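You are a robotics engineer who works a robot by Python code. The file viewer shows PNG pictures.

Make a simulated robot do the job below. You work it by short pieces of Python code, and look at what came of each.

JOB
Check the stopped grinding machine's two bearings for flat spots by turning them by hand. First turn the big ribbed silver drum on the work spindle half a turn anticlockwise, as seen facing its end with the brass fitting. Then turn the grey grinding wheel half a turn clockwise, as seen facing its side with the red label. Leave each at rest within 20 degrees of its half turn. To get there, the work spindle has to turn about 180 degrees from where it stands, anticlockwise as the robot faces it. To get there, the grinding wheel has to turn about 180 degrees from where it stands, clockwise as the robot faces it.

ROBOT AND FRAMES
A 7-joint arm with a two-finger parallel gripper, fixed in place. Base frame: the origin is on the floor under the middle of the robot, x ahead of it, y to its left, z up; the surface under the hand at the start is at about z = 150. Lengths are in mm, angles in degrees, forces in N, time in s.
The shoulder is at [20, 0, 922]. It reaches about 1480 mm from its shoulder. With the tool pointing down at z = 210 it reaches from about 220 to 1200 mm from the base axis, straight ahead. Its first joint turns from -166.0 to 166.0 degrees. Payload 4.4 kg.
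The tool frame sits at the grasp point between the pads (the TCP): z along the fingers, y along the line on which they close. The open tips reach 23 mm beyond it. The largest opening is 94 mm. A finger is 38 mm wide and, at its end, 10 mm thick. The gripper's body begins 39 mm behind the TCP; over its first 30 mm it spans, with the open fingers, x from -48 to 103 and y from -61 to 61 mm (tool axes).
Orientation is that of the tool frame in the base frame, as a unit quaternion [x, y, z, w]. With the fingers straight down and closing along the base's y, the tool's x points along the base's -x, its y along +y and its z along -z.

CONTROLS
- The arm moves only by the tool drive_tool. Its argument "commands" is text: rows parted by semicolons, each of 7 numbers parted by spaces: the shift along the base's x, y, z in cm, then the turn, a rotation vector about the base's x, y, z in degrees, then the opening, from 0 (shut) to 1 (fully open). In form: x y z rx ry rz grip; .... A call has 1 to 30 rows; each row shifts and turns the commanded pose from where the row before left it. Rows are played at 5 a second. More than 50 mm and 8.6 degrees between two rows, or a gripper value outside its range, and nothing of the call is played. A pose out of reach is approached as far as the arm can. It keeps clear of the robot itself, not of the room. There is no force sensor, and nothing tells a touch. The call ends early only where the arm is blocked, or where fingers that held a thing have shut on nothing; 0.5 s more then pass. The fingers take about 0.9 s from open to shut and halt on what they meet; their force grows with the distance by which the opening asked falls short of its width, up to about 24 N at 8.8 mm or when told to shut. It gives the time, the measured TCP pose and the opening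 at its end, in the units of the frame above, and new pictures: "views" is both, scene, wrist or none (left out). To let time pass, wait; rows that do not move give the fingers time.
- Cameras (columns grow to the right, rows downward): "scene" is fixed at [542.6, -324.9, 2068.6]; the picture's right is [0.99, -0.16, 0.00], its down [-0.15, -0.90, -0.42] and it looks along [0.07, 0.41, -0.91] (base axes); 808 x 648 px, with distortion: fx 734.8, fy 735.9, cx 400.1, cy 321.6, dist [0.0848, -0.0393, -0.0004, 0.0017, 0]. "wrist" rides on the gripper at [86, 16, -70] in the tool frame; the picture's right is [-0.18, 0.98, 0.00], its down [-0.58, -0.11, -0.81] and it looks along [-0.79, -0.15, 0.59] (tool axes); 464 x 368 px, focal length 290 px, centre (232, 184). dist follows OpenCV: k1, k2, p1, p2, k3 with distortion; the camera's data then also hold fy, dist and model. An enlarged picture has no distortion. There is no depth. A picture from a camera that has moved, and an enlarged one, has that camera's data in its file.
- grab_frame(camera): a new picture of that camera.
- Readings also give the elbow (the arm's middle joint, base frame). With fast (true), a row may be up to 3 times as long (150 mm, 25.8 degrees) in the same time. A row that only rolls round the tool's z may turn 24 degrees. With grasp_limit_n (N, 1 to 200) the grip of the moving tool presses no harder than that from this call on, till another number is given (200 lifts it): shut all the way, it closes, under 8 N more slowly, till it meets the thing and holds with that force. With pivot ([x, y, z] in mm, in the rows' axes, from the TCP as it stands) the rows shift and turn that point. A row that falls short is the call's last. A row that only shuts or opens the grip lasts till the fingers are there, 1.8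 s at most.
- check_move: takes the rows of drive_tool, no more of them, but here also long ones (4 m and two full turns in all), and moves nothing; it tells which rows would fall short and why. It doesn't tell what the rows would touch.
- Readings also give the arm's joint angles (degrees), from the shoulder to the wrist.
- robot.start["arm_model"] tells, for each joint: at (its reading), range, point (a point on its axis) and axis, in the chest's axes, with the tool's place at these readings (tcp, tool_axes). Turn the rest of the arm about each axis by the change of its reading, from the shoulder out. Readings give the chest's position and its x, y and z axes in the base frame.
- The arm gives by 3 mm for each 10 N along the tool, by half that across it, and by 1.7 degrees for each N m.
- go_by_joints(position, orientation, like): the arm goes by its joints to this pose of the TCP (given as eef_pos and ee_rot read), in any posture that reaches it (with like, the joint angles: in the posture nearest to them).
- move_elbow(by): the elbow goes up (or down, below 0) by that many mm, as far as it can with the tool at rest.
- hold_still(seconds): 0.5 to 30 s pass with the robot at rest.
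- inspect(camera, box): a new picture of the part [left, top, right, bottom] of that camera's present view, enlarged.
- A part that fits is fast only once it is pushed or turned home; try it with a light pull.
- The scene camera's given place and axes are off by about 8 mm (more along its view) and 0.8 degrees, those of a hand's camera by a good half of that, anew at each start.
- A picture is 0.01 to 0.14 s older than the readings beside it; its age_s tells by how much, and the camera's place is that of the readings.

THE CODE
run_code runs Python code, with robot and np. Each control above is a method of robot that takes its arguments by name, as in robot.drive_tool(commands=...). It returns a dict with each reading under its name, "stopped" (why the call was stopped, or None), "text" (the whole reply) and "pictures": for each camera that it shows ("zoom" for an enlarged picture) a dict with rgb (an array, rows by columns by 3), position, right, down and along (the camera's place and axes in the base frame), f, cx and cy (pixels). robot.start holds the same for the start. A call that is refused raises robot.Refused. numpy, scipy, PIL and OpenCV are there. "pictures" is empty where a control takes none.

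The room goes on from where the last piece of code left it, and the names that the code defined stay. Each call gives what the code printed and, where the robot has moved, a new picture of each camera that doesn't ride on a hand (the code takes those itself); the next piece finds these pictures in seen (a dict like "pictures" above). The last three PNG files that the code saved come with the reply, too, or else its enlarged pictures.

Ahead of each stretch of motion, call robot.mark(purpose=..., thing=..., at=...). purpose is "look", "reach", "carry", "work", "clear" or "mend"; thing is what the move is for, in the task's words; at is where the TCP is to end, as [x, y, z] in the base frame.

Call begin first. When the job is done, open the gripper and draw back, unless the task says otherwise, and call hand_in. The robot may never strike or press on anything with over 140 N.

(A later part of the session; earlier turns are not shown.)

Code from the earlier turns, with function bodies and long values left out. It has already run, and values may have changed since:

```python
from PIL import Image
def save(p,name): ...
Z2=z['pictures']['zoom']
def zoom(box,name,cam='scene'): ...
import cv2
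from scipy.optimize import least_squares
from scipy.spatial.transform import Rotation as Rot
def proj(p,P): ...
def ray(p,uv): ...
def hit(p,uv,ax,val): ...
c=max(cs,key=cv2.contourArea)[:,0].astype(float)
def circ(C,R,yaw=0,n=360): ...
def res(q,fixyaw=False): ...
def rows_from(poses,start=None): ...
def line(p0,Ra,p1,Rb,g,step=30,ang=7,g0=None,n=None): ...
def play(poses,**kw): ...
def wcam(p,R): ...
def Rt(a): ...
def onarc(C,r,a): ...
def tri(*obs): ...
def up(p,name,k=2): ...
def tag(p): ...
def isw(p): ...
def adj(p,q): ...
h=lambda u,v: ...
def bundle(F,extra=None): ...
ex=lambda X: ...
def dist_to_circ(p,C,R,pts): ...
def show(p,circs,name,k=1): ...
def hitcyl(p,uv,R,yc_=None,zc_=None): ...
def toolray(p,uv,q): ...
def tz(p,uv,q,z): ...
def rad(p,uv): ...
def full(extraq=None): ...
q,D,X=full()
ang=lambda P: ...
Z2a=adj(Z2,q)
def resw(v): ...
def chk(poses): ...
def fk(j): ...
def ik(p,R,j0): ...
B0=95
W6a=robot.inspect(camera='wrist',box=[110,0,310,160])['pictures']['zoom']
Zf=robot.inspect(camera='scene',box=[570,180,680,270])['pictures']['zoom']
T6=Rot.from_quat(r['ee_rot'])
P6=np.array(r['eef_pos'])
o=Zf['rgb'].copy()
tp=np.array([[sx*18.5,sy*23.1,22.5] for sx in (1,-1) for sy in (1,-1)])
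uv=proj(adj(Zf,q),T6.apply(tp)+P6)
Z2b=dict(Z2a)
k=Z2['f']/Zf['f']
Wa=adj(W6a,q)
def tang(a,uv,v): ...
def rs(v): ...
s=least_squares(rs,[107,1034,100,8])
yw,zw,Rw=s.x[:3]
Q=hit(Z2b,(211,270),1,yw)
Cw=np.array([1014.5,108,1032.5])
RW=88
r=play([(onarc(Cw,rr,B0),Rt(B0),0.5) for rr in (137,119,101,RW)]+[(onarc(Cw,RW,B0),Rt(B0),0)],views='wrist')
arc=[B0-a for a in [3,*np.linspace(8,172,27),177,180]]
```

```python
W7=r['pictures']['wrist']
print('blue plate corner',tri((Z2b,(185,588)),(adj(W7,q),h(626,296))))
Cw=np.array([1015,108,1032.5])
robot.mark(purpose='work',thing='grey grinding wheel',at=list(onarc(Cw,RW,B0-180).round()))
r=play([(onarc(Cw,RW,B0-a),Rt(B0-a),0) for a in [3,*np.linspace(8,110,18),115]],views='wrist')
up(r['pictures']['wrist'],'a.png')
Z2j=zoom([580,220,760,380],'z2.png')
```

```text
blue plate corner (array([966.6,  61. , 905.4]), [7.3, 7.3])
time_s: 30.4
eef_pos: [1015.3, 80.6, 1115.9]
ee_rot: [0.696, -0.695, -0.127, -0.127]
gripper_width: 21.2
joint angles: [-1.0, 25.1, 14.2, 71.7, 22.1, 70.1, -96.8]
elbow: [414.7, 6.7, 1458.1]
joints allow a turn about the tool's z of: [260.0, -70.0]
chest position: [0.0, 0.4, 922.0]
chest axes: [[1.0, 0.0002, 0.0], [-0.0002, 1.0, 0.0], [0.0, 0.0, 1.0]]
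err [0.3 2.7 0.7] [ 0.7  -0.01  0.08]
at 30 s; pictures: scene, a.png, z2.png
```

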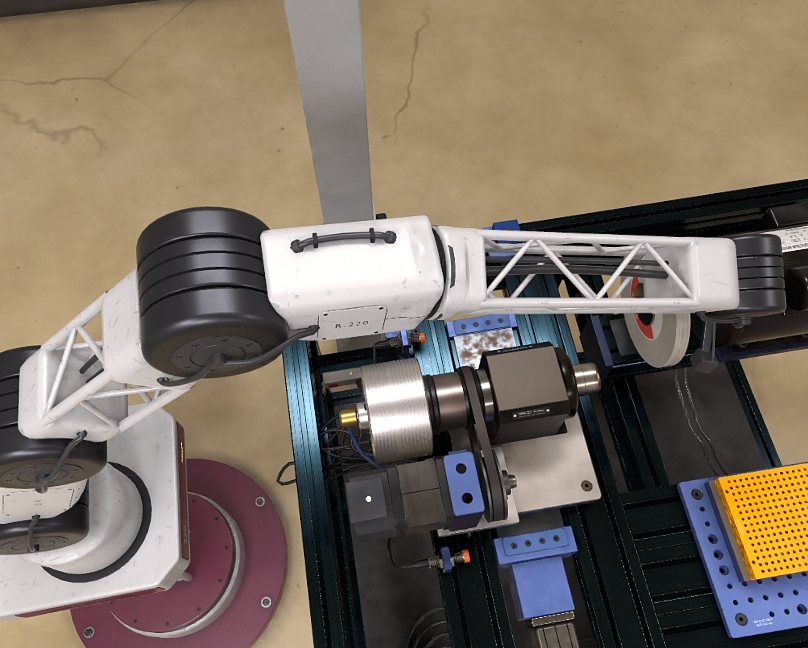

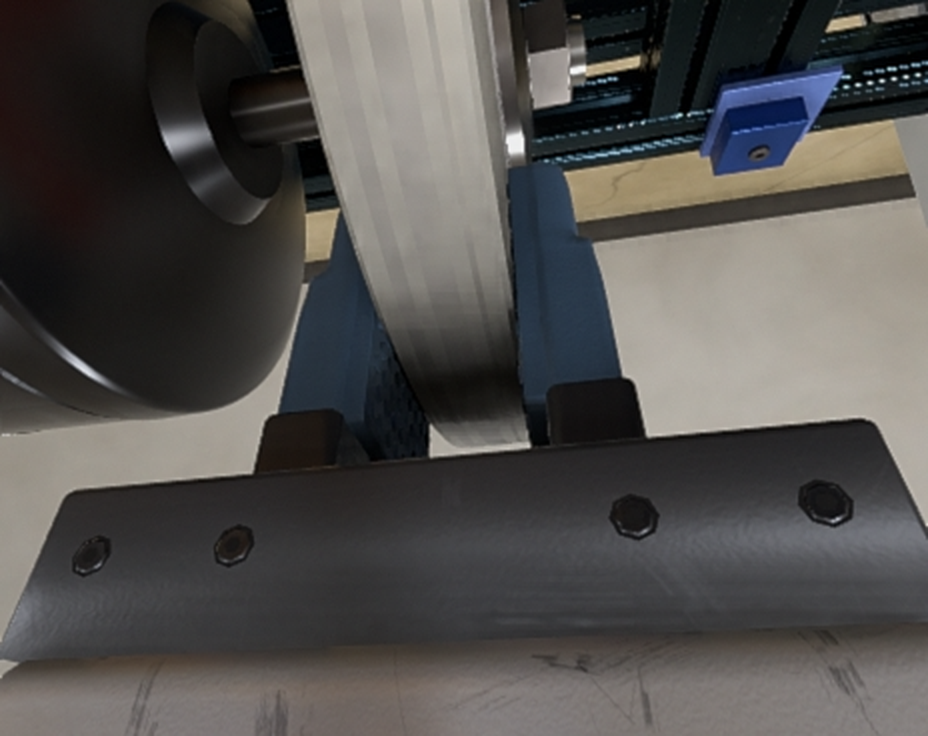

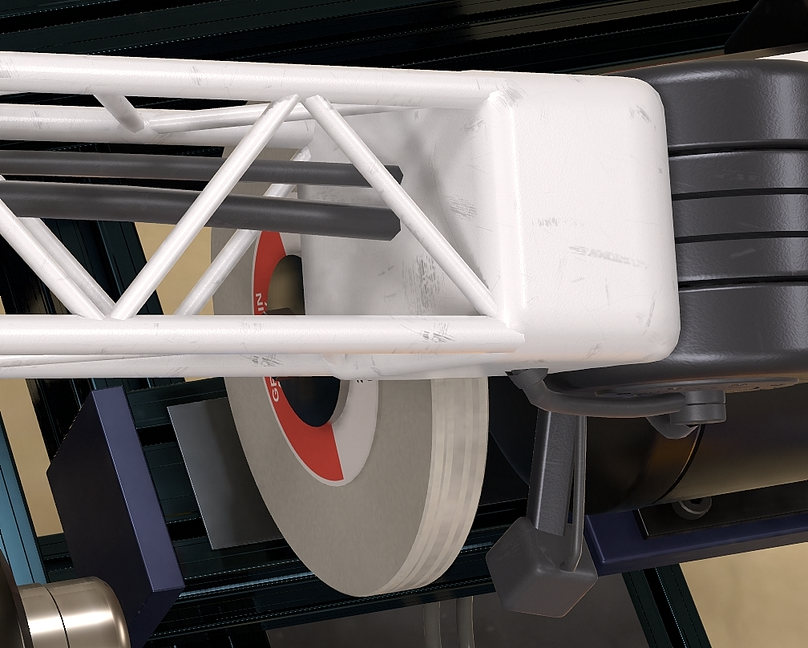

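```python
def wang(uv):
    P=hit(Z2b,uv,0,1004.5);return round(float(np.degrees(np.arctan2(P[1]-yw,P[2]-zw))),1),round(float(np.hypot(P[1]-yw,P[2]-zw)),1)
def bang(u1,u2):
    A_,B_=hit(Z2b,u1,0,1004.5),hit(Z2b,u2,0,1004.5);d=A_-B_;return round(float(np.degrees(np.arctan2(d[1],d[2]))),1)
print('start',bang((351,258),(287,436)),'now',bang((343,479),(279,232)))
Cw=np.array([1015,108.3,1033.2])
r=play([(onarc(Cw,RW,B0-a),Rt(B0-a),0) for a in [119,*np.linspace(124,171,9),176,179]],views='wrist')
up(r['pictures']['wrist'],'a.png')
Z2k=zoom([580,220,760,380],'z2.png')
```

```text
start 13.6 now -99.8
time_s: 33.0
eef_pos: [1014.8, 21.4, 1043.9]
ee_rot: [0.522, -0.521, -0.477, -0.478]
gripper_width: 21.2
joint angles: [8.9, 31.0, 21.1, 73.3, 80.7, 94.3, -126.2]
elbow: [484.7, -74.8, 1383.2]
joints allow a turn about the tool's z of: [300.0, -40.0]
chest position: [0.0, 0.3, 922.0]
chest axes: [[1.0, 0.0, 0.0], [0.0, 1.0, 0.0], [0.0, 0.0, 1.0]]
err [-0.2  0.6  1.5] [ 0.96 -0.11  0.01]
at 33 s; pictures: scene, a.png, z2.png
```

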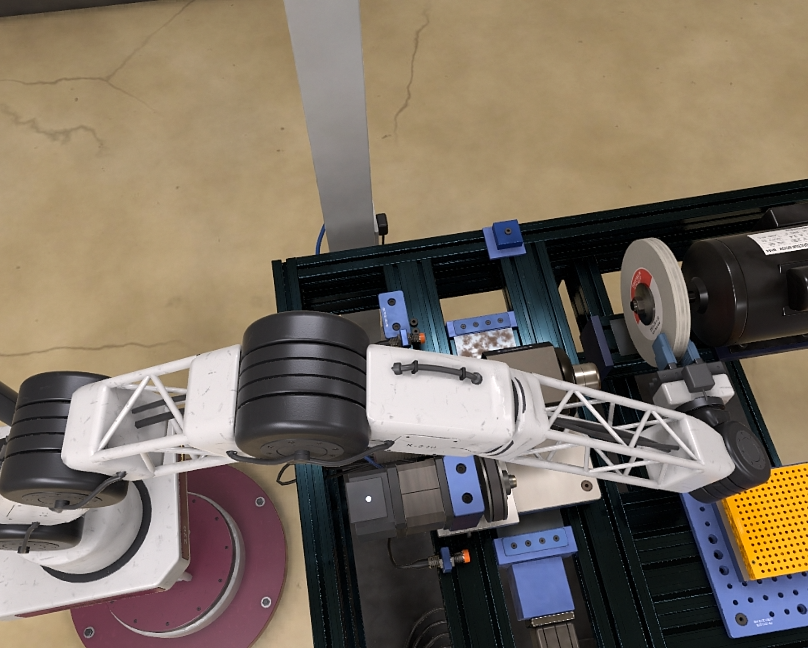

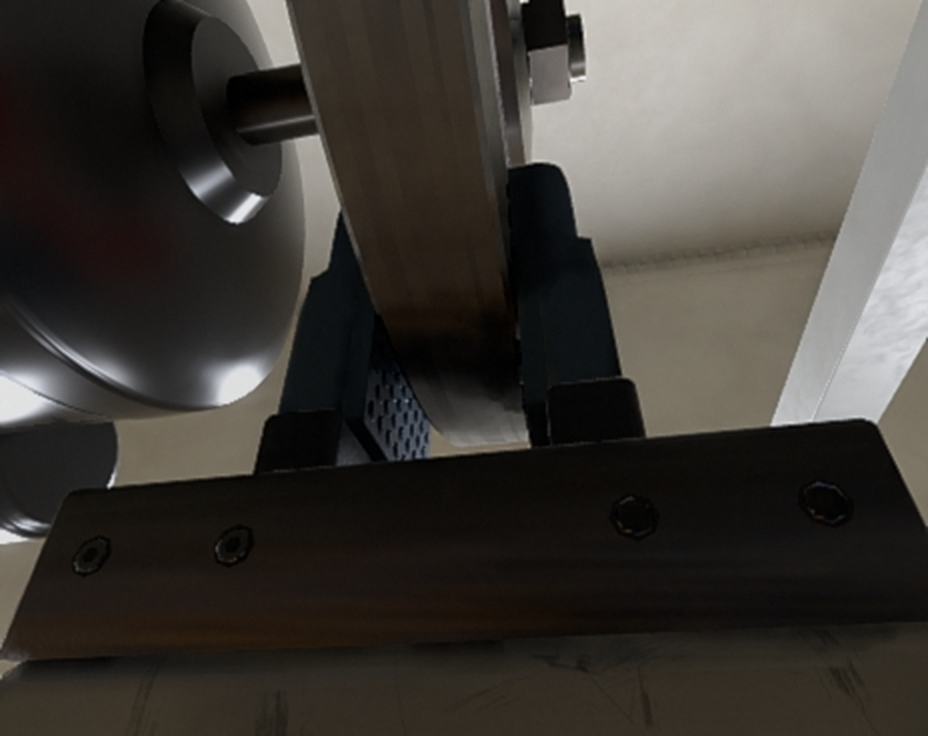

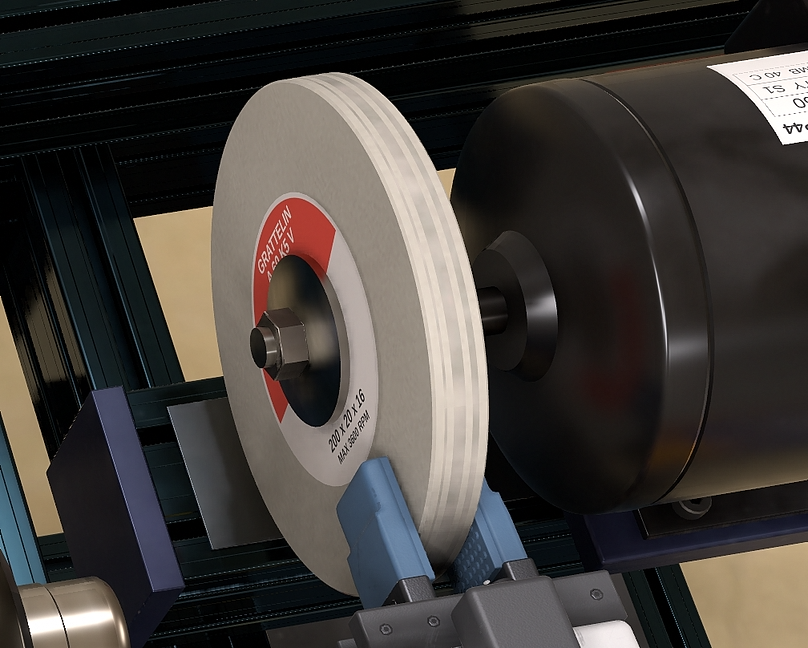

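```python
print('wheel turned',bang((280,421),(335,232))-13.6)
BE=B0-179
end=onarc(Cw,230,-62)
robot.mark(purpose='clear',thing='grey grinding wheel',at=list(end.round()))
ps=[(onarc(Cw,RW,BE),Rt(BE),0.55)]+[(onarc(Cw,rr,a),Rt(a),g) for rr,a,g in [(100,BE,.6),(120,BE,.65),(145,BE+2,.75),(172,BE+7,.9),(198,BE+13,1),(219,BE+19,1),(230,-62,1)]]
t=chk(ps);print(t);assert t.startswith('every')
r=play(ps)
Z2l=zoom([580,220,760,380],'z2.png')
Z1l=zoom([310,330,490,490],'zp.png')
Z6l=zoom([520,325,620,425],'z6.png')
```

```text
wheel turned -176.29999999999998
every row is in reach
time_s: 35.6
eef_pos: [1013.6, -93.8, 1139.5]
ee_rot: [-0.605, 0.607, 0.364, 0.365]
gripper_width: 93.9
joint angles: [14.1, 29.3, 14.1, 70.3, 59.0, 90.4, -117.3]
elbow: [437.3, -106.4, 1429.7]
joints allow a turn about the tool's z of: [290.0, -50.0]
chest position: [0.0, 0.3, 922.0]
chest axes: [[1.0, -0.0001, 0.0], [0.0001, 1.0, 0.0], [0.0, 0.0, 1.0]]
err [-1.4  1.  -1.7] [ 0.05  0.01 -0.18]
at 36 s; pictures: scene, z2.png, zp.png, z6.png
```

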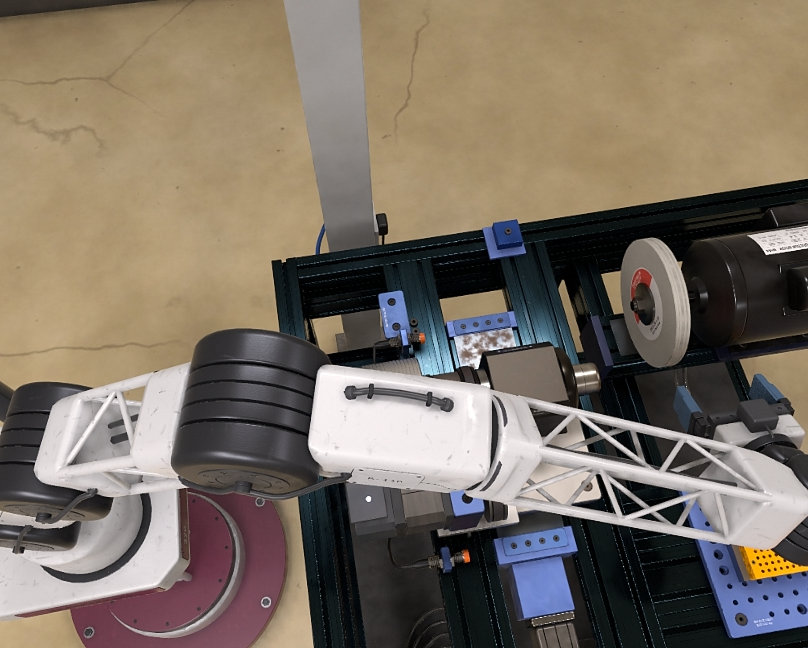

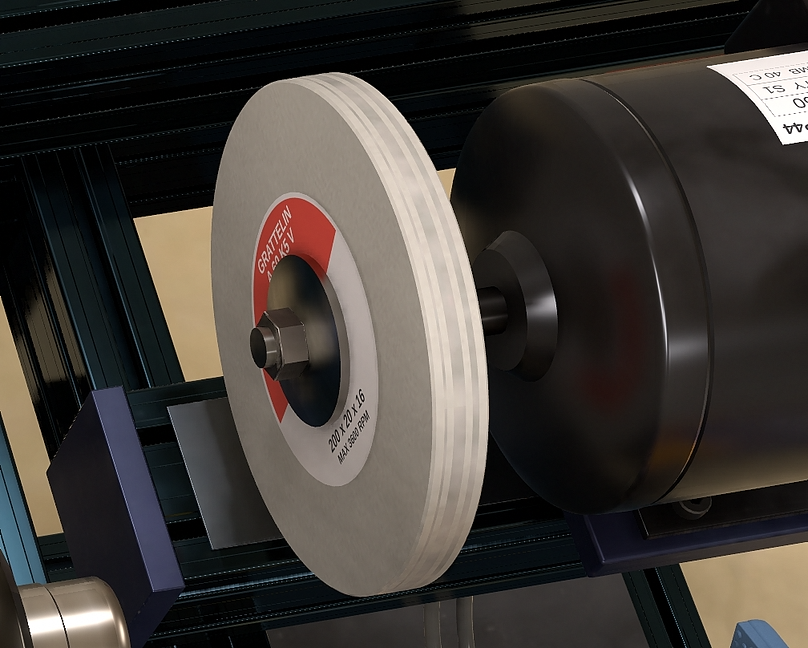

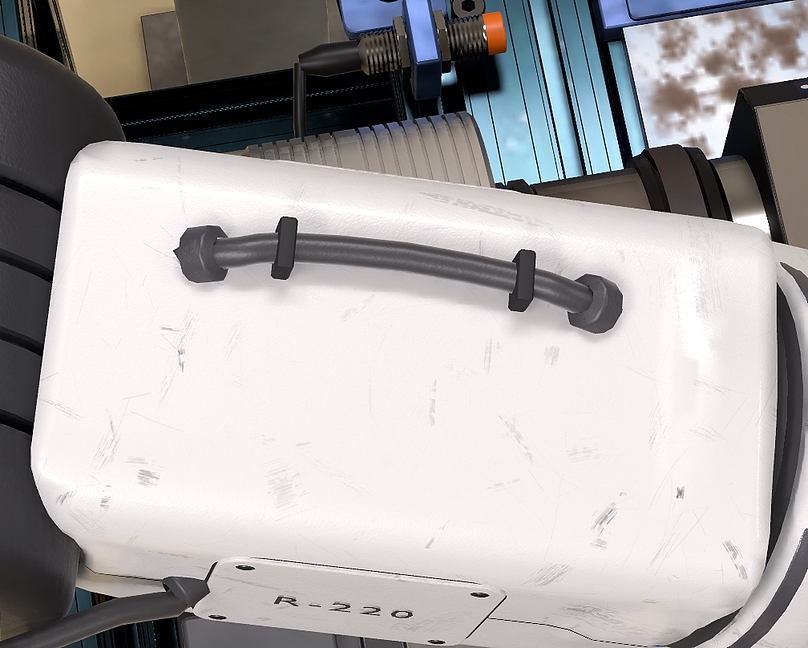

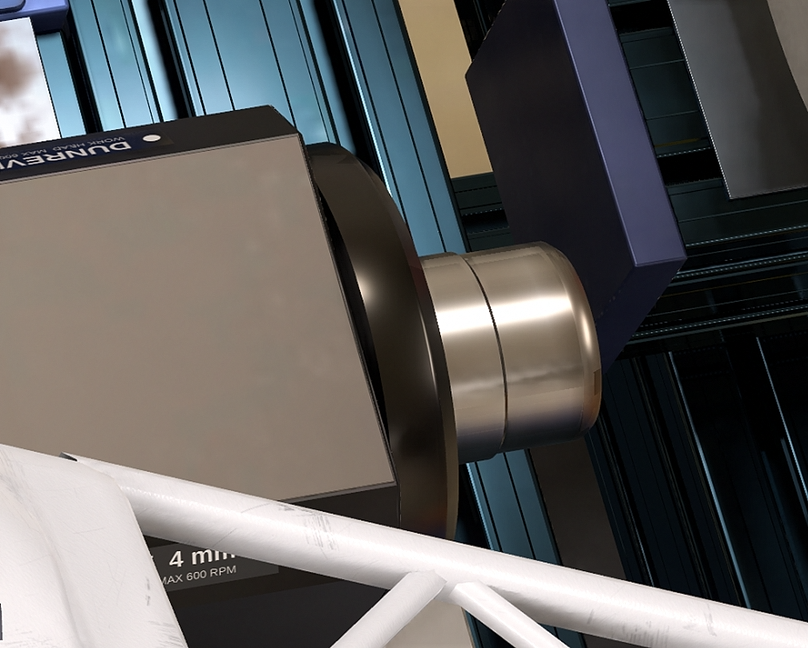

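Request:
hand_in()

```text
Handed in.
```

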